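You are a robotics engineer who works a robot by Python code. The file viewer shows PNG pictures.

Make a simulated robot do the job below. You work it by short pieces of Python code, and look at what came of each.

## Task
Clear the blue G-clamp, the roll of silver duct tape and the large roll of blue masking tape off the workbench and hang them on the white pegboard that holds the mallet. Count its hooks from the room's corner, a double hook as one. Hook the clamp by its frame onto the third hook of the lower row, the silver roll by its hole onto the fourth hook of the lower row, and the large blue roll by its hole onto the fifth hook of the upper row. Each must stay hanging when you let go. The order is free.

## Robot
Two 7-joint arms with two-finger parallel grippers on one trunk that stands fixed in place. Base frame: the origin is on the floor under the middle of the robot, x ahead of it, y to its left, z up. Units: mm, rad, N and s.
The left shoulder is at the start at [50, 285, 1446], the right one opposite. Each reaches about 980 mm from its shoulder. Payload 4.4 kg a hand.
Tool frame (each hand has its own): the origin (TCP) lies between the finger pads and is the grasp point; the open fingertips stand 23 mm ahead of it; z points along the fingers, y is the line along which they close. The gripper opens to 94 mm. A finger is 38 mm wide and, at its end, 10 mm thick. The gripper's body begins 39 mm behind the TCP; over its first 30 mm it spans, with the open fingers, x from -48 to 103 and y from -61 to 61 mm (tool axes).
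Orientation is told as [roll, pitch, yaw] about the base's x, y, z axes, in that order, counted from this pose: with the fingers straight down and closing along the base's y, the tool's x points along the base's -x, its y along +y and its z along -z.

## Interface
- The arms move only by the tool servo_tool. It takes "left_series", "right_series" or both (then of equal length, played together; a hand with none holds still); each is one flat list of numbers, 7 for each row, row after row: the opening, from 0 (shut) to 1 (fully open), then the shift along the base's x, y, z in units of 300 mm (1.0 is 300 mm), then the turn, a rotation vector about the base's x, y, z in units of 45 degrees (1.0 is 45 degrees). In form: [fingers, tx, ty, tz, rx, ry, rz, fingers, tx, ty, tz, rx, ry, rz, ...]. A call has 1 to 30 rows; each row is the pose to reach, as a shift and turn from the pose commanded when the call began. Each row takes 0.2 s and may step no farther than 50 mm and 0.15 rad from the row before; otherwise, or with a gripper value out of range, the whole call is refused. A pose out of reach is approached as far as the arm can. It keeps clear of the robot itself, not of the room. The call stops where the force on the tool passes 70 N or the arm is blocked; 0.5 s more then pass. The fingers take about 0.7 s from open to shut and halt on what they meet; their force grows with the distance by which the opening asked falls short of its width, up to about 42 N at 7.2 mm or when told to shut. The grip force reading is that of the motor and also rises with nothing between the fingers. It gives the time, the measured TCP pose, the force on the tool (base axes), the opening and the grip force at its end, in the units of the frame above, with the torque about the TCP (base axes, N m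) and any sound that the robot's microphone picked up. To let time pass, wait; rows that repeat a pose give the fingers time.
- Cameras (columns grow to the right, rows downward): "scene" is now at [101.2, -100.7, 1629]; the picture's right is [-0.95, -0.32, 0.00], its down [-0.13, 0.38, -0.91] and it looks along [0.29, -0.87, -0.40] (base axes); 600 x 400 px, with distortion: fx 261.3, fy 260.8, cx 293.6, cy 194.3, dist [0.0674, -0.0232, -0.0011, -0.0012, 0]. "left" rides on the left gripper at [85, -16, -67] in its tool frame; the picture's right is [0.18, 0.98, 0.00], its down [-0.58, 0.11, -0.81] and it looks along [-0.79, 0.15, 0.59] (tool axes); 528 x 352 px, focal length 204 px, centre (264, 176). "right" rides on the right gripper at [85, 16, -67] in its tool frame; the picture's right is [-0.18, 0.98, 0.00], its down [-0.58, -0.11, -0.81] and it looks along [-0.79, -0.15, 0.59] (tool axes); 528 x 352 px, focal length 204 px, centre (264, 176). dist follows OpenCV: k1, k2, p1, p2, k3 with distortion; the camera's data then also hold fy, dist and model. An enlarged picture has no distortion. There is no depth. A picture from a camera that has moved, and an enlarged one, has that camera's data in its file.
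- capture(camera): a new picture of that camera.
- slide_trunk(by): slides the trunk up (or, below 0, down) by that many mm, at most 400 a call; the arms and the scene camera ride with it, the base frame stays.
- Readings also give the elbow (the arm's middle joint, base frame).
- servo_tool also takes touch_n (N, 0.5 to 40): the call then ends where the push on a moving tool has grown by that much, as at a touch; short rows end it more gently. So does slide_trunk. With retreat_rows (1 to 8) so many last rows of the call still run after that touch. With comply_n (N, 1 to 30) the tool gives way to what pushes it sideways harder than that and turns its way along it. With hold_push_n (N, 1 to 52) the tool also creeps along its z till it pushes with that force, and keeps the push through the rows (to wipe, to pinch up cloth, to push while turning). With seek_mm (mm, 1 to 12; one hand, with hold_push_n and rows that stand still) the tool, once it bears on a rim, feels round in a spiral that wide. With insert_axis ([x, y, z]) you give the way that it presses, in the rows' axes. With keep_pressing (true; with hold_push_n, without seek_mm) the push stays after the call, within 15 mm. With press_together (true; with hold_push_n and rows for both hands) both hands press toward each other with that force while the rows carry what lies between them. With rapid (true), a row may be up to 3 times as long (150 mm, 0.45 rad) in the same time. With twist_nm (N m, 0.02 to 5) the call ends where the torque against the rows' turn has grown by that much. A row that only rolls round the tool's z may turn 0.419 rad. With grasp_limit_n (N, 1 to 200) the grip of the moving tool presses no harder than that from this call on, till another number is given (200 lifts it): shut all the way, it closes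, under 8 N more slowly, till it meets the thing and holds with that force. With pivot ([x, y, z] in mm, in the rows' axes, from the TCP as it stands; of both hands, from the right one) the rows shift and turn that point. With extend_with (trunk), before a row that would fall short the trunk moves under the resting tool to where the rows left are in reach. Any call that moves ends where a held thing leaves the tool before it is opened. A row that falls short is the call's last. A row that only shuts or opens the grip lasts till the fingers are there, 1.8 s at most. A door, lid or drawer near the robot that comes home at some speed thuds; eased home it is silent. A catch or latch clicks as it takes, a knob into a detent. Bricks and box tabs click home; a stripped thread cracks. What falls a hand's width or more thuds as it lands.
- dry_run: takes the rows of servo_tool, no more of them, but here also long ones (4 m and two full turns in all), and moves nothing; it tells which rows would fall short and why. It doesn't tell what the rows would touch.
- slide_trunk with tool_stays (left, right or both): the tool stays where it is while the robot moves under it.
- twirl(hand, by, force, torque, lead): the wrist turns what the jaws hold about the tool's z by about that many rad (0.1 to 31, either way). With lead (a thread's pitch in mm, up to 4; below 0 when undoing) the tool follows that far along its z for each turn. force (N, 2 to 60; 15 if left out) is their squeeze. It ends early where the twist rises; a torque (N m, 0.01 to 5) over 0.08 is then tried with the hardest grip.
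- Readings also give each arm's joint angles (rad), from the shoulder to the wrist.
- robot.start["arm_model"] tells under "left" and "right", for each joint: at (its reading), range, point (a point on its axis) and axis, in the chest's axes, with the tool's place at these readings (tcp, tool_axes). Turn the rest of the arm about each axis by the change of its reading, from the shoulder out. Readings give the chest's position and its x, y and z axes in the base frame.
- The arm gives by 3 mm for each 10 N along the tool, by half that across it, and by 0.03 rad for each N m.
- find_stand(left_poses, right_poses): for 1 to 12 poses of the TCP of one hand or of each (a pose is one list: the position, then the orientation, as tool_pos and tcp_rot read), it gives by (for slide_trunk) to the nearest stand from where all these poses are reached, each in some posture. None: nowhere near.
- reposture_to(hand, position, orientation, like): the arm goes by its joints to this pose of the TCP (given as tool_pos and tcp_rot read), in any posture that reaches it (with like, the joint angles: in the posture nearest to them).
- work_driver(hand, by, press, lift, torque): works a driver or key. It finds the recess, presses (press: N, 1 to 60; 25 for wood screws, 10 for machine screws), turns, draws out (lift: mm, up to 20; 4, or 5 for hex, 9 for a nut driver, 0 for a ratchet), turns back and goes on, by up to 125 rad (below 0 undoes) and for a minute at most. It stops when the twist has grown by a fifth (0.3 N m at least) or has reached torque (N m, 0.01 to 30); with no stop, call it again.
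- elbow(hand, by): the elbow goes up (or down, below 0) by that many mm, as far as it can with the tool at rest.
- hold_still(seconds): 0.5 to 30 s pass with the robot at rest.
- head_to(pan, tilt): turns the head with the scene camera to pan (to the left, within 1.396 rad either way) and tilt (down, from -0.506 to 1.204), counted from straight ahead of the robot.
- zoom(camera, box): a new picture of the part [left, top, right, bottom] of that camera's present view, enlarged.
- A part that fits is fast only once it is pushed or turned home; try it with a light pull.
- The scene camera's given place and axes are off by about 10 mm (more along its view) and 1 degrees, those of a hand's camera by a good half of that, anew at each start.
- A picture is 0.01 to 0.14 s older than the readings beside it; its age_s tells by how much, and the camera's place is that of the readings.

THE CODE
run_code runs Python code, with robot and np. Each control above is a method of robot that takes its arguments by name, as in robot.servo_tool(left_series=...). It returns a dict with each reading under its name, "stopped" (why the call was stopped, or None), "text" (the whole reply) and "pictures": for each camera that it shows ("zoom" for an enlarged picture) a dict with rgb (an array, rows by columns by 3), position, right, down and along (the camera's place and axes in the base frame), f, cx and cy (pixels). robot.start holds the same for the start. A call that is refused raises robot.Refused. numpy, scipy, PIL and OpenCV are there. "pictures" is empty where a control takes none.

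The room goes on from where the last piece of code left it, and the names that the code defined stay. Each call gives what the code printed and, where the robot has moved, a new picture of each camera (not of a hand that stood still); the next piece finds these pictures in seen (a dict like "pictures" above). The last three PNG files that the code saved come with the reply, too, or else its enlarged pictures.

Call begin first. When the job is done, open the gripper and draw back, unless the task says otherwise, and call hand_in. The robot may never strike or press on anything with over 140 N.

Request:
begin()

```text
The code runs in /workdir/runs/start0.
time: 0.0
left_tool_pos: [351.9, -34.5, 1859.8]
left_tcp_rot: [0.002, -0.001, 0.0]
left_contact_force: [-1.1, 0.7, -0.5]
left_moment: [0.01, 0.0, 0.02]
left_gripper_width: 94.2
left_finger_force: 0.0
left_joint angles: [2.765, 0.058, -1.761, 1.077, -0.422, 2.011, -1.965]
left_elbow: [208.3, 290.4, 1833.8]
right_tool_pos: [340.5, -382.5, 1825.1]
right_tcp_rot: [0.002, -0.004, 0.001]
right_contact_force: [0.2, -0.5, 0.7]
right_moment: [0.01, -0.02, 0.02]
right_gripper_width: 94.2
right_finger_force: 0.1
right_joint angles: [0.168, 2.56, 0.459, 1.522, -0.473, 2.011, -2.752]
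right_elbow: [8.0, -507.0, 1801.3]
trunk travel left (down, up): [-525.0, 38.0]
chest position: [0.8, 0.1, 1444.8]
chest axes: [[1.0, 0.0, 0.0], [0.0, 1.0, 0.0], [0.0, 0.0, 1.0]]
head pan, tilt: [-1.248, 0.415]
at 0 s; pictures: scene, right, left
```

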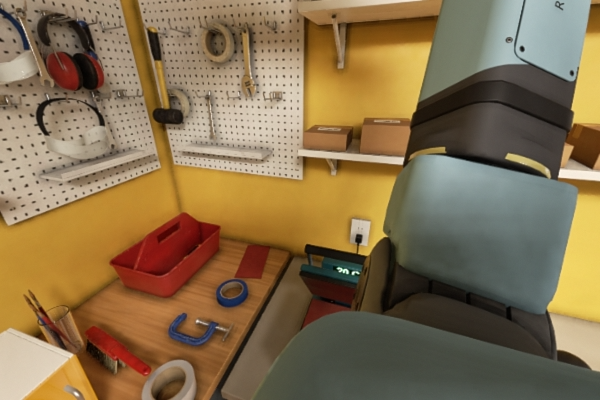

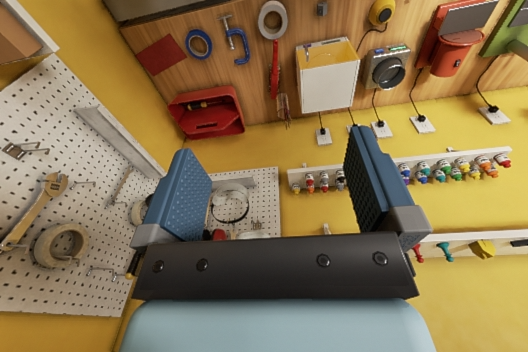

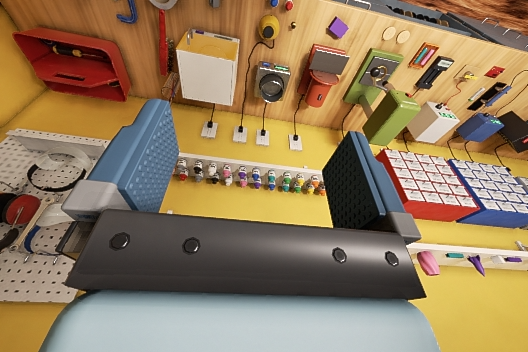

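```python
import json
for k,v in robot.start.items():
    if k!='pictures': print(k, v)
for k,p in robot.start['pictures'].items():
    print(k, {a:b for a,b in p.items() if a!='rgb'})
z=robot.zoom(camera='scene', box=[130,0,330,200])
print(z['text'])
z=robot.zoom(camera='scene', box=[100,230,340,400])
```

```text
stopped None
text time: 0.0
left_tool_pos: [351.9, -34.5, 1859.8]
left_tcp_rot: [0.002, -0.001, 0.0]
left_contact_force: [-1.1, 0.7, -0.5]
left_moment: [0.01, 0.0, 0.02]
left_gripper_width: 94.2
left_finger_force: 0.0
left_joint angles: [2.765, 0.058, -1.761, 1.077, -0.422, 2.011, -1.965]
left_elbow: [208.3, 290.4, 1833.8]
right_tool_pos: [340.5, -382.5, 1825.1]
right_tcp_rot: [0.002, -0.004, 0.001]
right_contact_force: [0.2, -0.5, 0.7]
right_moment: [0.01, -0.02, 0.02]
right_gripper_width: 94.2
right_finger_force: 0.1
right_joint angles: [0.168, 2.56, 0.459, 1.522, -0.473, 2.011, -2.752]
right_elbow: [8.0, -507.0, 1801.3]
trunk travel left (down, up): [-525.0, 38.0]
chest position: [0.8, 0.1, 1444.8]
chest axes: [[1.0, 0.0, 0.0], [0.0, 1.0, 0.0], [0.0, 0.0, 1.0]]
head pan, tilt: [-1.248, 0.415]
time 0.0
left_tool_pos [351.9, -34.5, 1859.8]
left_tcp_rot [0.002, -0.001, 0.0]
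left_contact_force [-1.1, 0.7, -0.5]
left_moment [0.01, 0.0, 0.02]
left_gripper_width 94.2
left_finger_force 0.0
left_joint angles [2.765, 0.058, -1.761, 1.077, -0.422, 2.011, -1.965]
left_elbow [208.3, 290.4, 1833.8]
right_tool_pos [340.5, -382.5, 1825.1]
right_tcp_rot [0.002, -0.004, 0.001]
right_contact_force [0.2, -0.5, 0.7]
right_moment [0.01, -0.02, 0.02]
right_gripper_width 94.2
right_finger_force 0.1
right_joint angles [0.168, 2.56, 0.459, 1.522, -0.473, 2.011, -2.752]
right_elbow [8.0, -507.0, 1801.3]
trunk travel left (down, up) [-525.0, 38.0]
chest position [0.8, 0.1, 1444.8]
chest axes [[1.0, 0.0, 0.0], [0.0, 1.0, 0.0], [0.0, 0.0, 1.0]]
head pan, tilt [-1.248, 0.415]
arm_model {'left': {'at': [2.7646, 0.05794, -1.76174, 1.07652, -0.42324, 2.00992, -1.96559], 'range': [[-1.15192, 2.96706], [-0.40143, 2.56563], [-2.56563, 2.56563], [0.03491, 2.51327], [-2.86234, 2.86234], [-2.00713, 2.00713], [-3.00197, 3.00197]], 'point': [[50.0, 209.4, 0.0], [50.0, 285.0, 0.0], [96.3, 292.3, 117.0], [208.3, 289.7, 389.5], [257.5, 193.1, 460.5], [352.2, -34.1, 576.2], [352.2, -34.1, 521.2]], 'axis': [[0.0, -1.0, 0.0], [-0.9298, 0.0, 0.3682], [-0.3676, -0.058, -0.9282], [0.9088, 0.1895, -0.3717], [-0.3482, 0.8353, -0.4254], [0.923, 0.3847, -0.0001], [-0.0001, 0.0003, 1.0]], 'slides': [False, False, False, False, False, False, False], 'tcp': [352.2, -34.1, 414.2], 'tool_axes': [[-1.0, -0.0001, -0.0001], [-0.0001, 1.0, -0.0003], [0.0001, -0.0003, -1.0]]}, 'right': {'at': [0.1672, 2.55987, 0.4592, 1.5221, -0.47298, 2.00992, -2.75186], 'range': [[-1.15192, 2.96706], [-0.40143, 2.56563], [-2.56563, 2.56563], [0.03491, 2.51327], [-2.86234, 2.86234], [-2.00713, 2.00713], [-3.00197, 3.00197]], 'point': [[50.0, -209.4, 0.0], [50.0, -285.0, 0.0], [32.5, -354.2, 103.8], [8.4, -508.4, 353.8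], [111.8, -475.8, 424.8], [339.1, -382.4, 541.5], [339.3, -382.3, 486.5]], 'axis': [[0.0, -1.0, 0.0], [-0.986, 0.0, -0.1665], [-0.1391, -0.5494, 0.8239], [-0.5191, 0.749, 0.4118], [0.8356, 0.3432, 0.429], [-0.3801, 0.9249, 0.0004], [0.0038, 0.002, -1.0]], 'slides': [False, False, False, False, False, False, False], 'tcp': [339.7, -382.1, 379.5], 'tool_axes': [[-1.0, -0.0002, -0.0038], [-0.0002, 1.0, 0.002], [0.0038, 0.002, -1.0]]}}
scene {'position': array([ 101.2, -100.7, 1629. ]), 'right': array([-0.9481, -0.3181,  0.    ]), 'down': array([-0.1286,  0.3833, -0.9146]), 'along': array([ 0.2909, -0.8671, -0.4043]), 'f': 261.3, 'cx': 293.6, 'cy': 194.3, 'fy': 260.8, 'dist': array([ 0.0674, -0.0232, -0.0011, -0.0012,  0.    ]), 'model': 'radial', 'age_s': 0.025}
right {'position': array([ 255.1, -366.6, 1892.6]), 'right': array([0.1834, 0.983 , 0.0042]), 'down': array([ 0.5786, -0.1114,  0.808 ]), 'along': array([ 0.7947, -0.1457, -0.5892]), 'f': 204.2, 'cx': 264.0, 'cy': 176.0, 'age_s': 0.026}
left {'position': array([ 266.7,  -49.6, 1926.7]), 'right': array([-0.1846,  0.9828, -0.0022]), 'down': array([0.5808, 0.1109, 0.8065]), 'along': array([ 0.7928,  0.1476, -0.5912]), 'f': 204.2, 'cx': 264.0, 'cy': 176.0, 'age_s': 0.028}
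2.04 times; it has an f, cx and cy of its own
at 0 s; pictures: 002_zoom.png, 003_zoom.png
```

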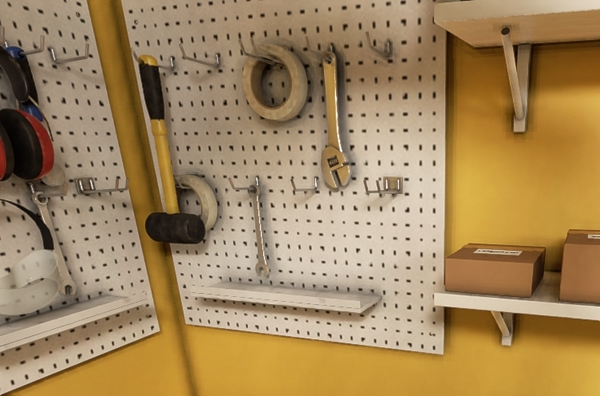

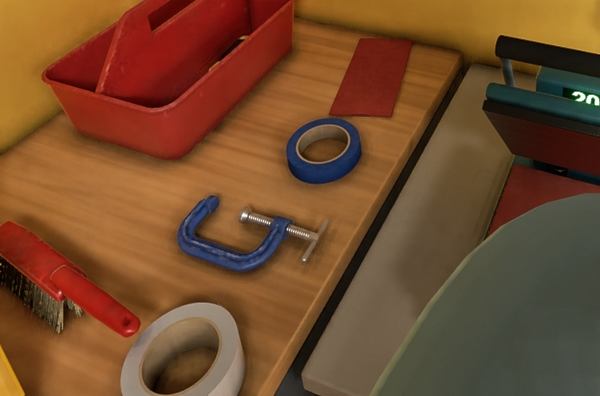

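```python
import cv2, numpy as np
from PIL import Image
from scipy.spatial.transform import Rotation as Rot
np.set_printoptions(precision=3, suppress=True)
def save(p,name,scale=1):
    im=p['rgb'] if isinstance(p,dict) else p
    im=np.asarray(im).astype(np.uint8)
    if scale!=1: im=cv2.resize(im,None,fx=scale,fy=scale,interpolation=cv2.INTER_CUBIC)
    Image.fromarray(im).save(name)
def ray(p,u,v):
    if 'dist' in p and p['dist'] is not None and np.any(p['dist']):
        K=np.array([[p['f'],0,p['cx']],[0,p.get('fy',p['f']),p['cy']],[0,0,1]])
        x,y=cv2.undistortPoints(np.array([[[u,v]]],float),K,np.array(p['dist'],float))[0,0]
    else:
        x=(u-p['cx'])/p['f']; y=(v-p['cy'])/p.get('fy',p['f'])
    d=x*np.array(p['right'])+y*np.array(p['down'])+np.array(p['along'])
    return np.array(p['position'],float), d/np.linalg.norm(d)
def proj(p,P):
    q=np.asarray(P,float)-p['position']
    c=np.stack([q@p['right'],q@p['down'],q@p['along']],-1)
    x=c[...,0]/c[...,2]; y=c[...,1]/c[...,2]
    if 'dist' in p and p['dist'] is not None and np.any(p['dist']):
        k1,k2,p1,p2,k3=p['dist']; r2=x*x+y*y; k=1+k1*r2+k2*r2**2+k3*r2**3
        x,y=x*k+2*p1*x*y+p2*(r2+2*x*x), y*k+p1*(r2+2*y*y)+2*p2*x*y
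    return np.stack([p['cx']+p['f']*x,p['cy']+p.get('fy',p['f'])*y],-1)
def tri(rays):
    A=np.zeros((3,3));b=np.zeros(3)
    for o,d in rays:
        M=np.eye(3)-np.outer(d,d);A+=M;b+=M@o
    P=np.linalg.solve(A,b)
    return P,[round(float(np.linalg.norm(np.cross(P-o,d))),1) for o,d in rays]
def onplane(p,u,v,axis,val):
    o,d=ray(p,u,v); t=(val-o[axis])/d[axis]; return o+t*d
S={}
S['start']=robot.start['pictures']
r=robot.head_to(pan=-0.6,tilt=0.6); S['h1']=r['pictures']['scene']; save(S['h1'],'h1.png',1.5)
r=robot.head_to(pan=0.3,tilt=0.6); S['h2']=r['pictures']['scene']; save(S['h2'],'h2.png',1.5)
r=robot.head_to(pan=-1.1,tilt=0.1); S['h3']=r['pictures']['scene']; save(S['h3'],'h3.png',1.5)
print(r['text'])
```

```text
Traceback (most recent call last):
  File "code2", line 37, in <module>
    r=robot.head_to(pan=-0.6,tilt=0.6); S['h1']=r['pictures']['scene']; save(S['h1'],'h1.png',1.5)
                                                ~~~~~~~~~~~~~^^^^^^^^^
KeyError: 'scene'
at 1 s; pictures: scene
```

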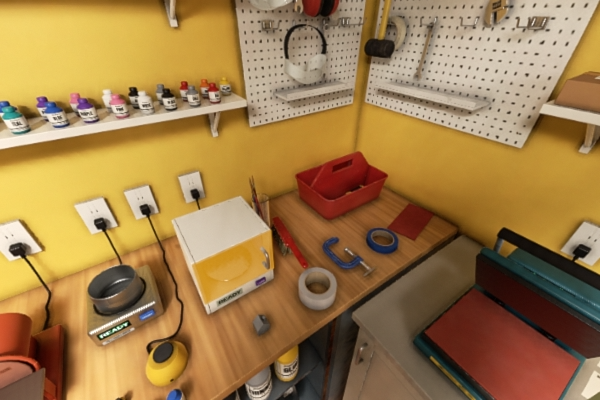

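```python
def cap(c): return robot.capture(camera=c)['pictures'][c]
def zm(c,box): return robot.zoom(camera=c,box=[int(b) for b in box])['pictures']['zoom']
S['h1']=cap('scene')
r=robot.head_to(pan=0.3,tilt=0.7); S['h2']=cap('scene'); save(S['h2'],'h2.png',1.5)
r=robot.head_to(pan=1.2,tilt=0.6); S['h4']=cap('scene'); save(S['h4'],'h4.png',1.5)
r=robot.head_to(pan=-0.9,tilt=0.0); S['h3']=cap('scene'); save(S['h3'],'h3.png',1.5)
print(r['text'])
```

```text
time: 7.0
left_tool_pos: [351.9, -34.5, 1859.8]
left_tcp_rot: [0.002, -0.001, 0.0]
left_contact_force: [-0.6, -0.6, 0.6]
left_moment: [-0.03, 0.01, -0.02]
left_gripper_width: 94.2
left_finger_force: 0.0
left_joint angles: [2.765, 0.058, -1.761, 1.077, -0.422, 2.011, -1.965]
left_elbow: [208.3, 290.4, 1833.8]
right_tool_pos: [340.5, -382.5, 1825.1]
right_tcp_rot: [0.002, -0.004, 0.001]
right_contact_force: [0.6, 0.4, 0.4]
right_moment: [-0.01, -0.01, 0.01]
right_gripper_width: 94.2
right_finger_force: 0.0
right_joint angles: [0.168, 2.56, 0.459, 1.522, -0.473, 2.011, -2.752]
right_elbow: [9.3, -504.7, 1800.6]
trunk travel left (down, up): [-525.0, 38.0]
chest position: [0.8, 0.1, 1444.8]
chest axes: [[1.0, 0.0, 0.0], [0.0, 1.0, 0.0], [0.0, 0.0, 1.0]]
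head pan, tilt: [-0.899, 0.002]
at 7 s; pictures: scene, h2.png, h4.png, h3.png
```

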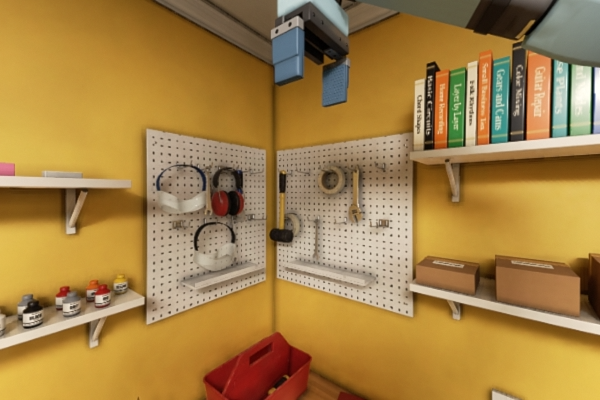

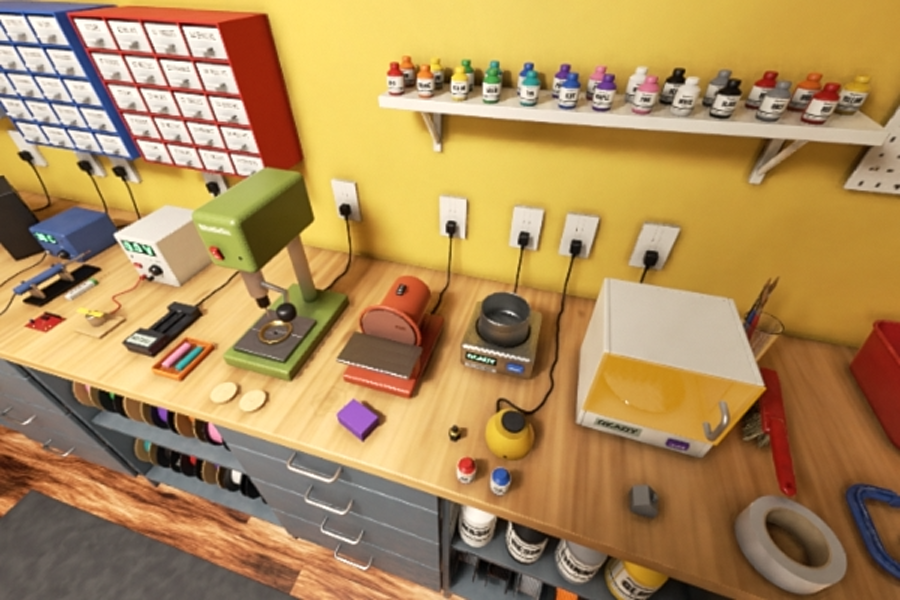

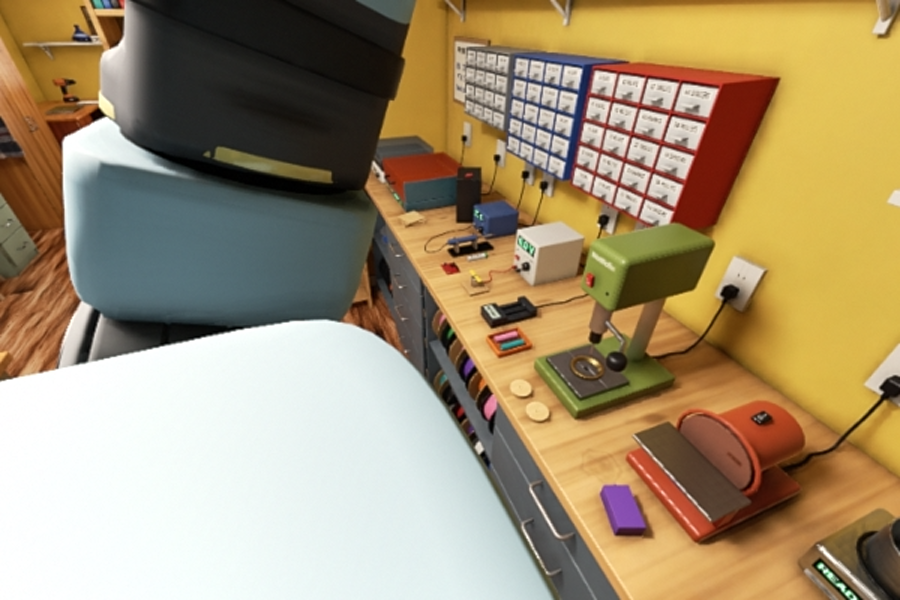

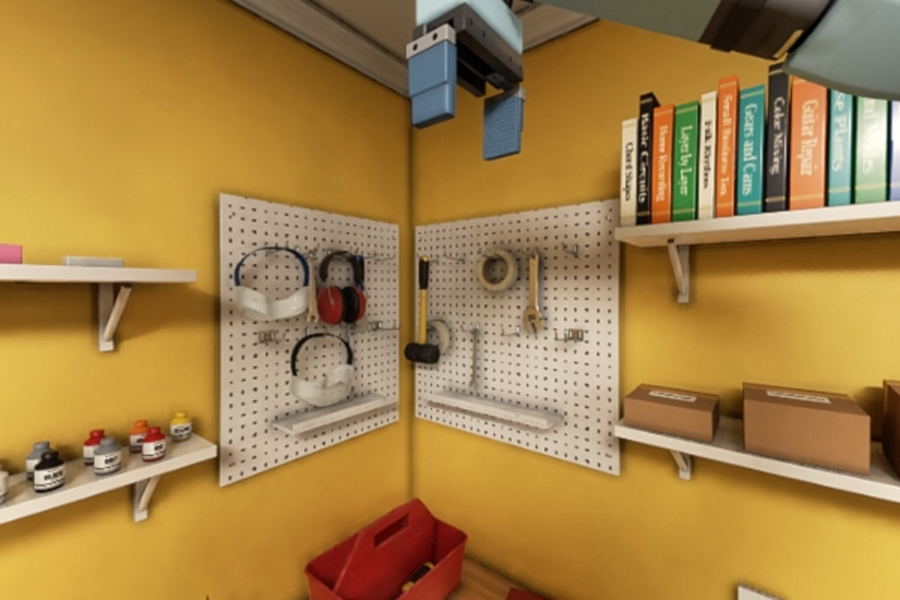

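```python
r=robot.head_to(pan=-1.1,tilt=0.0); S['h5']=cap('scene'); save(S['h5'],'h5.png',2)
S['z1']=zm('scene',[215,140,295,260]); save(S['z1'],'z1.png',2)
S['z2']=zm('scene',[275,140,365,260]); save(S['z2'],'z2.png',2)
print({a:b for a,b in S['h5'].items() if a!='rgb'}, S['z1']['rgb'].shape)
```

```text
{'position': array([ 115. ,  -93.7, 1673.4]), 'right': array([-0.892, -0.453,  0.   ]), 'down': array([-0.001,  0.001, -1.   ]), 'along': array([ 0.453, -0.892, -0.002]), 'f': 261.3, 'cx': 293.6, 'cy': 194.3, 'fy': 260.8, 'dist': array([ 0.067, -0.023, -0.001, -0.001,  0.   ]), 'model': 'radial', 'age_s': 0.049} (396, 600, 3)
at 8 s; pictures: scene, h5.png, z1.png, z2.png
```

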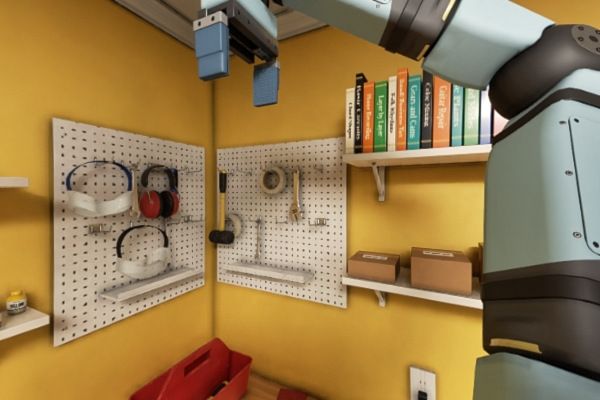

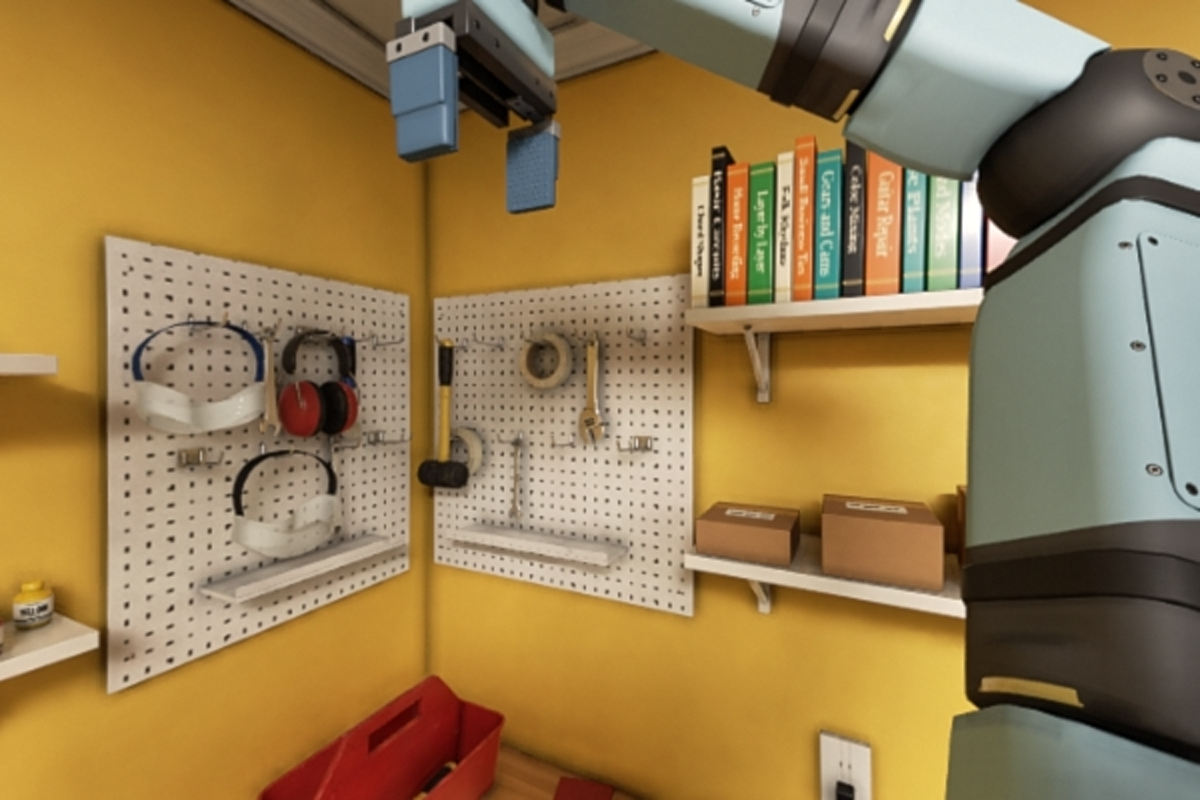

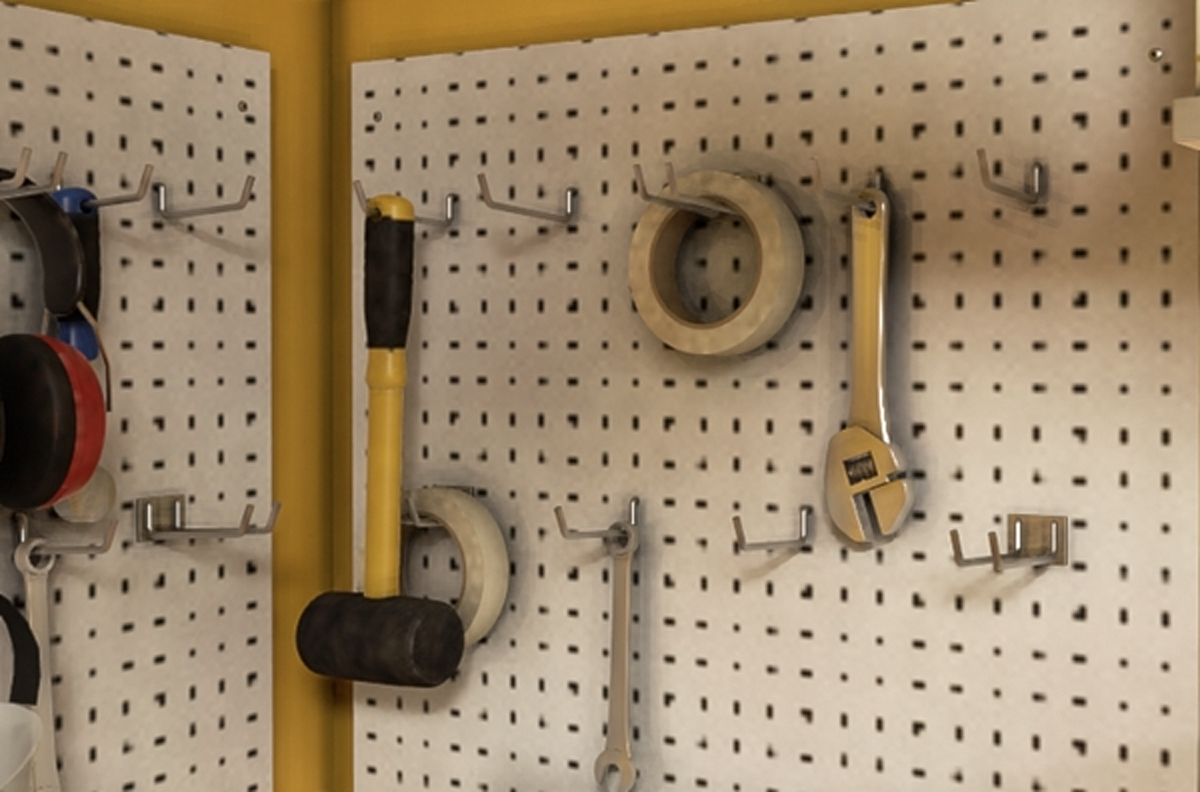

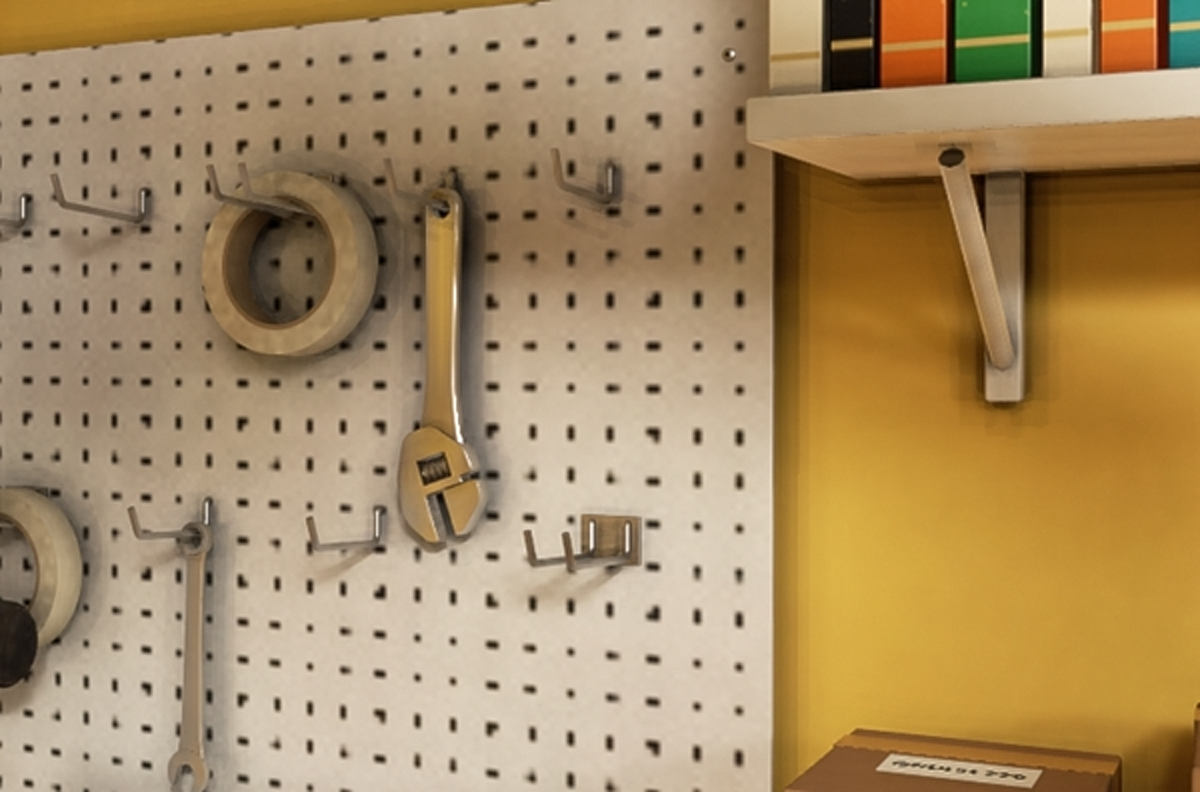

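```python
S['r0']=cap('right')
S['rz1']=zm('right',[0,110,150,290]); save(S['rz1'],'rz1.png',2)
S['rz2']=zm('right',[165,0,305,90]); save(S['rz2'],'rz2.png',2)
r=robot.head_to(pan=-0.8,tilt=0.85); S['h6']=cap('scene'); save(S['h6'],'h6.png',2)
print(S['rz1']['rgb'].shape)
```

```text
(352, 528, 3)
at 10 s; pictures: scene, rz1.png, rz2.png, h6.png
```

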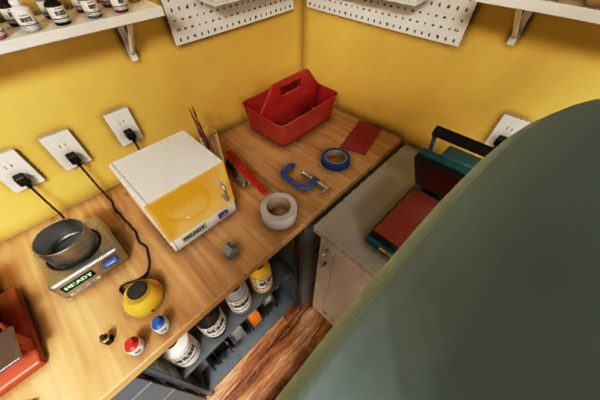

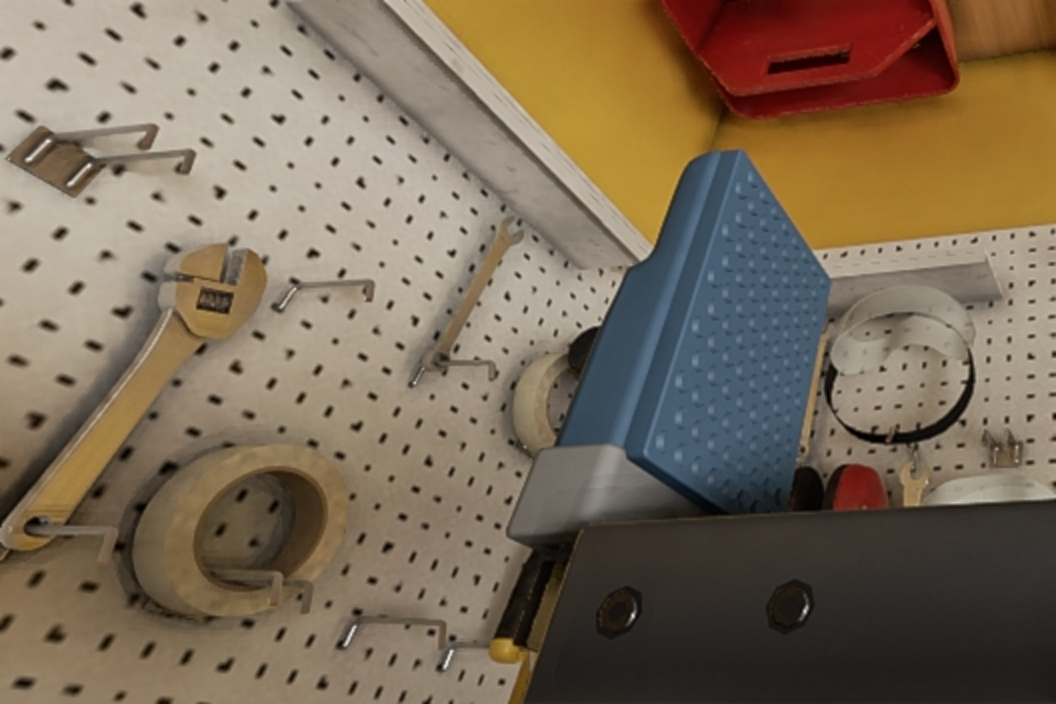

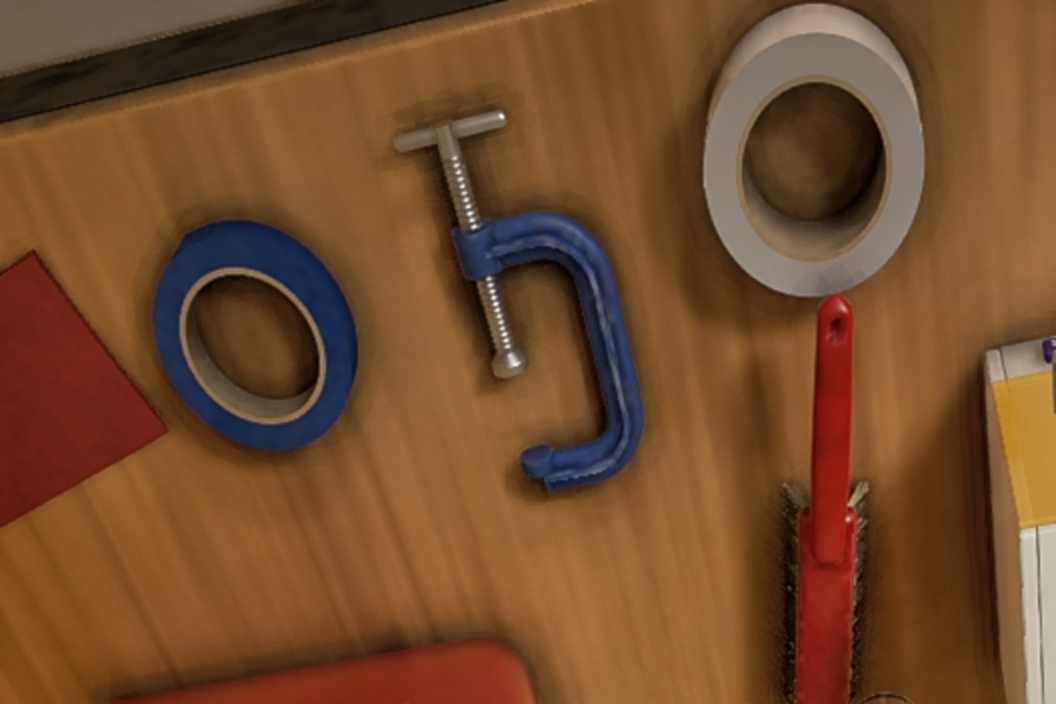

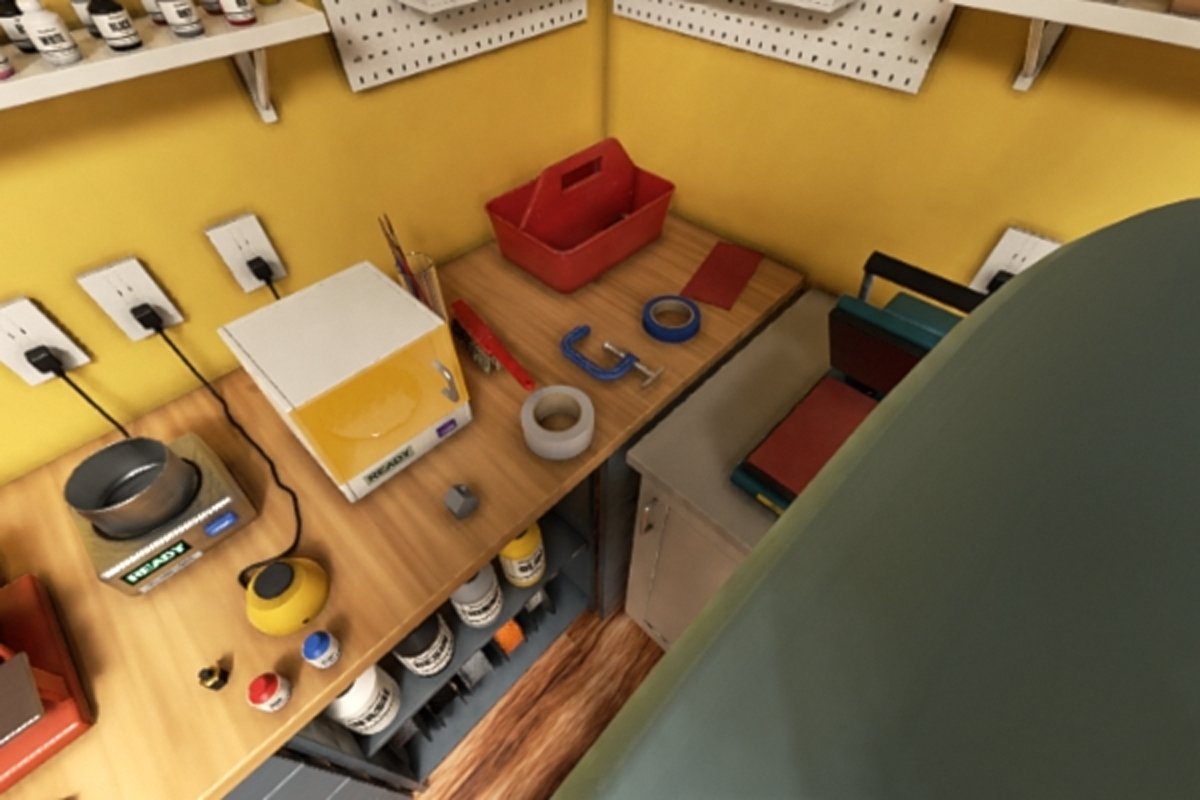

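```python
def R2(p,u,v,s=2): return ray(p,(u+.5)/s-.5,(v+.5)/s-.5)
def T(*a): 
    P,e=tri([R2(*x) for x in a]); return P.round(1),e
z1,z2,rz1,rz2,h6=S['z1'],S['z2'],S['rz1'],S['rz2'],S['h6']
print('L4 tip a',T((z1,953,533),(rz1,143,148)))
print('L4 tip b',T((z1,992,535),(rz1,183,172)))
print('L4 tip a2',T((z1,953,533),(rz1,183,172)))
print('L4 tip b2',T((z1,992,535),(rz1,143,148)))
print('L3 tip',T((z1,736,518),(rz1,369,300)))
print('L3 root',T((z1,806,541),(rz1,297,285)))
print('L2 tip',T((z1,558,508),(rz1,492,378)))
print('U2 tip',T((z1,482,176),(rz1,441,648)))
print('U2 root',T((z1,570,220),(rz1,357,619)))
print('U4 tip',T((z1,815,160),(rz1,103,562)))
print('U4 hole',T((z1,866,208),(rz1,38,527)))
print('sandpaper corner',T((h6,729,310),(rz2,167,431)))
print('sandpaper corner',T((h6,763,255),(rz2,34,251)))
print('clamp pad',T((h6,607,346),(rz2,508,366)))
print('brush end',T((h6,530,388),(rz2,836,300)))
print('blue c',T((h6,671,313),(rz2,254,345)))
print('silver c',T((h6,557,411),(rz2,814,167)))
```

```text
L4 tip a (array([ 476. , -908.6, 1581.7]), [4.3, 4.3])
L4 tip b (array([ 475. , -907.5, 1583.3]), [24.0, 24.0])
L4 tip a2 (array([ 486.8, -909.5, 1581.8]), [13.9, 13.9])
L4 tip b2 (array([ 466.9, -912.7, 1581.1]), [14.4, 14.4])
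L3 tip (array([ 615.5, -908.1, 1585.9]), [12.9, 12.9])
L3 root (array([ 610.8, -976.5, 1566.7]), [14.7, 14.7])
L2 tip (array([ 729.6, -901.9, 1588.3]), [11.4, 11.4])
U2 tip (array([ 763.4, -879.7, 1780.6]), [8.8, 8.8])
U2 root (array([ 757.8, -954.7, 1760. ]), [9.9, 9.9])
U4 tip (array([ 556.6, -891.7, 1778.7]), [12.3, 12.3])
U4 hole (array([ 558.4, -954.5, 1757.6]), [12.7, 12.7])
sandpaper corner (array([ 522.6, -762.6,  978.1]), [65.2, 65.2])
sandpaper corner (array([ 431.9, -718.5, 1130.6]), [25.3, 25.3])
clamp pad (array([ 597.6, -575.5,  926.2]), [16.1, 16.1])
brush end (array([ 585.4, -385.6,  972.1]), [13.1, 13.1])
blue c (array([ 553.2, -703.4,  951.5]), [14.8, 14.8])
silver c (array([ 527.7, -388.3,  962. ]), [13.5, 13.5])
at 10 s; pictures: none, as the robot has not moved
```

```python
R0=np.diag([-1.,1,-1])
def Rof(rpy): return Rot.from_euler('xyz',rpy).as_matrix()@R0
def rpyof(R): return Rot.from_matrix(R@R0.T).as_euler('xyz')
def Rax(x,z):
    z=np.array(z,float);z/=np.linalg.norm(z);x=np.array(x,float);x=x-z*(x@z);x/=np.linalg.norm(x)
    return np.stack([x,np.cross(z,x),z],1)
def rv(v): return Rot.from_rotvec(v).as_matrix()
D=np.pi/180
ST={'last':r}
G={'right':1.0,'left':1.0}
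def pose(h='right',r=None):
    r=r or ST['last']; return np.array(r[h+'_tool_pos'],float),Rof(r[h+'_tcp_rot'])
def mkrows(h,wps,g=None,step=40,rstep=0.12,base=None):
    p0,Q0=base or pose(h); g=G[h] if g is None else g
    rows=[];pc,Qc=p0,Q0
    for p,Q in wps:
        p=pc if p is None else np.array(p,float); Q=Qc if Q is None else Q
        w=Rot.from_matrix(Q@Qc.T).as_rotvec()
        n=int(max(1,np.ceil(np.linalg.norm(p-pc)/step),np.ceil(np.linalg.norm(w)/rstep)))
        for i in range(1,n+1):
            pp=pc+(p-pc)*i/n; QQ=rv(w*i/n)@Qc
            rows.append([g,*((pp-p0)/300),*(Rot.from_matrix(QQ@Q0.T).as_rotvec()/(np.pi/4))])
        pc,Qc=p,Q
    return rows
def flat(rows): return [float(x) for r_ in rows for x in r_]
def rep(r,h='right'):
    print(h,'t',r['time'],'pos',r[h+'_tool_pos'],'rpy',r[h+'_tcp_rot'],'F',r[h+'_contact_force'],'M',r[h+'_moment'],'w',r[h+'_gripper_width'],'gf',r[h+'_finger_force'],'q',r[h+'_joint angles'],'elb',r[h+'_elbow'],'chest',r['chest position'][2],'STOP' ,r['stopped'])
    ex=[l for l in r['text'].split('\n') if not l.startswith(('left_','right_','time','trunk travel','chest ','head pan'))]
    if ex: print('   >>',ex)
def dry(wps,h='right'):
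    rows=mkrows(h,wps,step=100,rstep=0.3)
    r=robot.dry_run(**{h+'_series':flat(rows)}); print(len(rows),r['text']); return r
def move(wps,h='right',g=None,step=40,rstep=0.12,quiet=False,**kw):
    if g is not None: G[h]=g
    rows=mkrows(h,wps,step=step,rstep=rstep)
    assert len(rows)<=30,len(rows)
    r=robot.servo_tool(**{h+'_series':flat(rows)},**kw); ST['last']=r
    if not quiet or r['stopped']: rep(r,h)
    return r
Rh=Rof([-np.pi/2,0,0])
print(Rh)
dry([((470,-600,1650),Rh)])
dry([((470,-600,1650),Rh),((480,-920,1690),Rh),((480,-920,1500),Rh)])
print(robot.find_stand(right_poses=[[480,-920,1690,-1.57,0,0],[480,-920,1500,-1.57,0,0],[553,-660,950,0,0,0],[528,-340,960,0,0,0]])['text'])
```

```text
[[-1.  0.  0.]
 [ 0.  0. -1.]
 [ 0. -1. -0.]]
6 every row is in reach
12 every row is in reach
by: 0.0
at 10 s; pictures: scene
```

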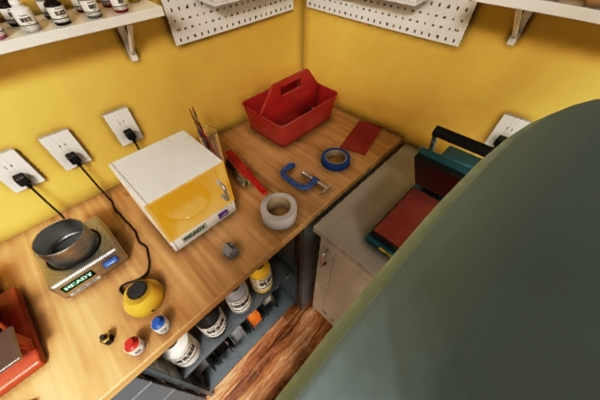

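```python
robot.head_to(pan=-1.0,tilt=0.1)
r=move([((450,-600,1650),Rh)])
```

```text
right t 14.5 pos [450.3, -600.3, 1649.9] rpy [-1.568, -0.003, 0.001] F [-0.2, -0.8, 0.9] M [0.0, 0.02, 0.01] w 94.2 gf 0.1 q [-0.04, 2.496, 0.03, 2.009, -2.157, 1.85, -2.756] elb [84.5, -536.6, 1777.1] chest 1445.3 STOP None
   >> ["right joints allow a turn about the tool's z of: [5.76, -0.175]"]
at 14 s; pictures: scene, right
```

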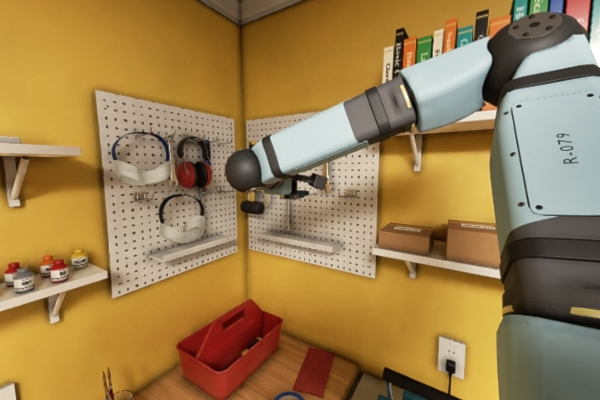

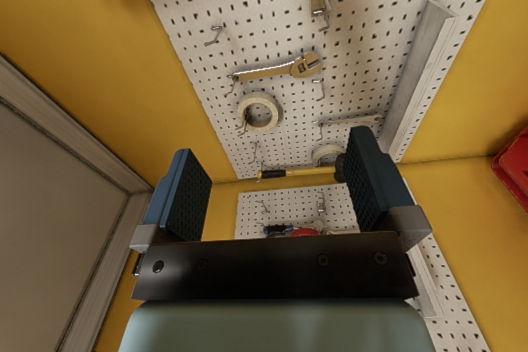

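```python
import time
for k in ['z1','rz1','rz2','r0']: print(k,{a:b for a,b in S[k].items() if a!='rgb'})
h5=S['h5']; st=S['start']
# board plane guess
for nm,(u,v) in dict(board_br=(693,616),board_tr=(690,275),board_tl=(435,298),board_bl=(435,562),tray_r=(625,547),tray_l=(455,526),up_shelf_back=(720,335),low_shelf_back=(700,560)).items():
    print(nm,onplane(h5,u/2,v/2,1,-985))
print('upper shelf corner',T((S['h5'],686,317),(st['right'],57,51,1)))
print('upper shelf corner',T((S['h5'],686,317),(st['scene'],298,8,1)))
print('lower shelf corner',T((S['h5'],685,558),(st['right'],57,51,1)))
print('lower shelf corner',T((S['h5'],685,558),(st['scene'],298,152,1)))
save(S['r0'],'r0.png',2)
```

```text
z1 {'position': array([ 115. ,  -93.7, 1673.4]), 'right': array([-0.892, -0.453,  0.   ]), 'down': array([-0.001,  0.001, -1.   ]), 'along': array([ 0.453, -0.892, -0.002]), 'f': 862.7, 'cx': 426.4, 'cy': 178.9, 'age_s': 0.049}
rz1 {'position': array([ 255.2, -366.6, 1892.6]), 'right': array([0.183, 0.983, 0.004]), 'down': array([ 0.579, -0.111,  0.808]), 'along': array([ 0.795, -0.146, -0.589]), 'f': 399.3, 'cx': 516.3, 'cy': 129.1, 'age_s': 0.017}
rz2 {'position': array([ 255.2, -366.6, 1892.6]), 'right': array([0.183, 0.983, 0.004]), 'down': array([ 0.579, -0.111,  0.808]), 'along': array([ 0.795, -0.146, -0.589]), 'f': 770.2, 'cx': 373.4, 'cy': 663.8, 'age_s': 0.017}
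r0 {'position': array([ 255.2, -366.6, 1892.6]), 'right': array([0.183, 0.983, 0.004]), 'down': array([ 0.579, -0.111,  0.808]), 'along': array([ 0.795, -0.146, -0.589]), 'f': 204.2, 'cx': 264.0, 'cy': 176.0, 'age_s': 0.017}
board_br [ 363.745 -985.    1280.808]
board_tr [ 368.13  -985.    1868.736]
board_tl [ 946.808 -985.    1873.093]
board_bl [ 945.387 -985.    1286.498]
tray_r [ 489.653 -985.    1380.346]
tray_l [ 889.839 -985.    1372.048]
up_shelf_back [ 316.275 -985.    1762.517]
low_shelf_back [ 350.919 -985.    1377.9  ]
upper shelf corner (array([ 268.7, -530.9, 1734.1]), [24.8, 24.8])
upper shelf corner (array([ 323.7, -801.5, 1771.4]), [1.7, 1.7])
lower shelf corner (array([ 349.8, -834.1, 1425.2]), [15.8, 15.8])
lower shelf corner (array([ 334.5, -837.6, 1426.9]), [0.0, 0.0])
at 14 s; pictures: r0.png
```

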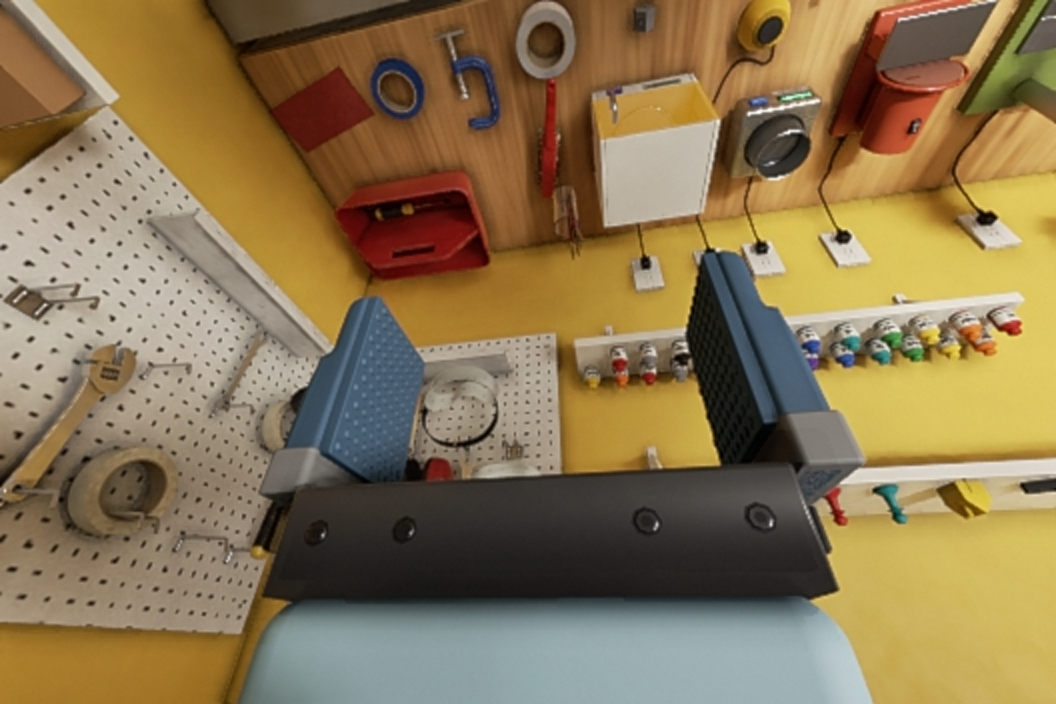

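```python
def hires(cam,s=3,box=None):
    base=cap(cam); H,W=base['rgb'].shape[:2]
    if box is None: box=[0,0,W,H if cam=='scene' else 235]
    l,t,rr,b=box
    tw,th=W/s,H/s
    out=np.zeros((int((b-t)*s),int((rr-l)*s),3),np.uint8)
    f=base['f']*s; cx=(base['cx']-l)*s; cy=(base['cy']-t)*s
    nx=int(np.ceil((rr-l)/tw-0.03)); ny=int(np.ceil((b-t)/th-0.03))
    for j in range(ny):
        for i in range(nx):
            x0=min(l+i*tw,W-tw); y0=min(t+j*th,H-th)
            z=robot.zoom(camera=cam,box=[int(round(x0)),int(round(y0)),int(round(x0+tw)),int(round(y0+th))])['pictures']['zoom']
            k=f/z['f']
            M=np.array([[k,0,cx-0.5-k*(z['cx']-0.5)],[0,k,cy-0.5-k*(z['cy']-0.5)]])
            im=np.asarray(z['rgb']).astype(np.uint8)
            w=cv2.warpAffine(im,M,out.shape[1::-1],flags=cv2.INTER_CUBIC,borderMode=cv2.BORDER_REPLICATE)
            m=cv2.warpAffine(np.ones(im.shape[:2],np.uint8),M,out.shape[1::-1],flags=cv2.INTER_NEAREST)
            m=(m>0)|((cv2.dilate(m,np.ones((5,5),np.uint8))>0)&(out.sum(2)==0))
            out[m]=w[m]
    p={k:np.array(z[k],float) for k in ['position','right','down','along']}
    p.update(rgb=out,f=f,cx=cx-0.5,cy=cy-0.5,cam=cam)
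    if cam!='scene': p['tcp'],p['R']=pose(cam)
    return p
t0=time.time()
V={}
V['b0']=hires('right'); save(V['b0'],'b0.png'); print(time.time()-t0)
R1=rv([0,0,-35*D])@Rh
r=move([((430,-740,1650),R1)])
V['b1']=hires('right'); save(V['b1'],'b1.png')
```

```text
8.148213386535645
right t 16.3 pos [426.9, -741.2, 1649.9] rpy [-1.572, 0.005, -0.615] F [-0.3, 0.1, -0.1] M [-0.01, 0.0, 0.0] w 94.2 gf 0.0 q [-0.225, 2.491, -0.175, 1.574, -2.018, 2.014, -2.775] elb [145.7, -541.6, 1764.4] chest 1444.9 STOP None
   >> ["right joints allow a turn about the tool's z of: [5.76, -0.175]"]
at 16 s; pictures: scene, right, b0.png, b1.png
```

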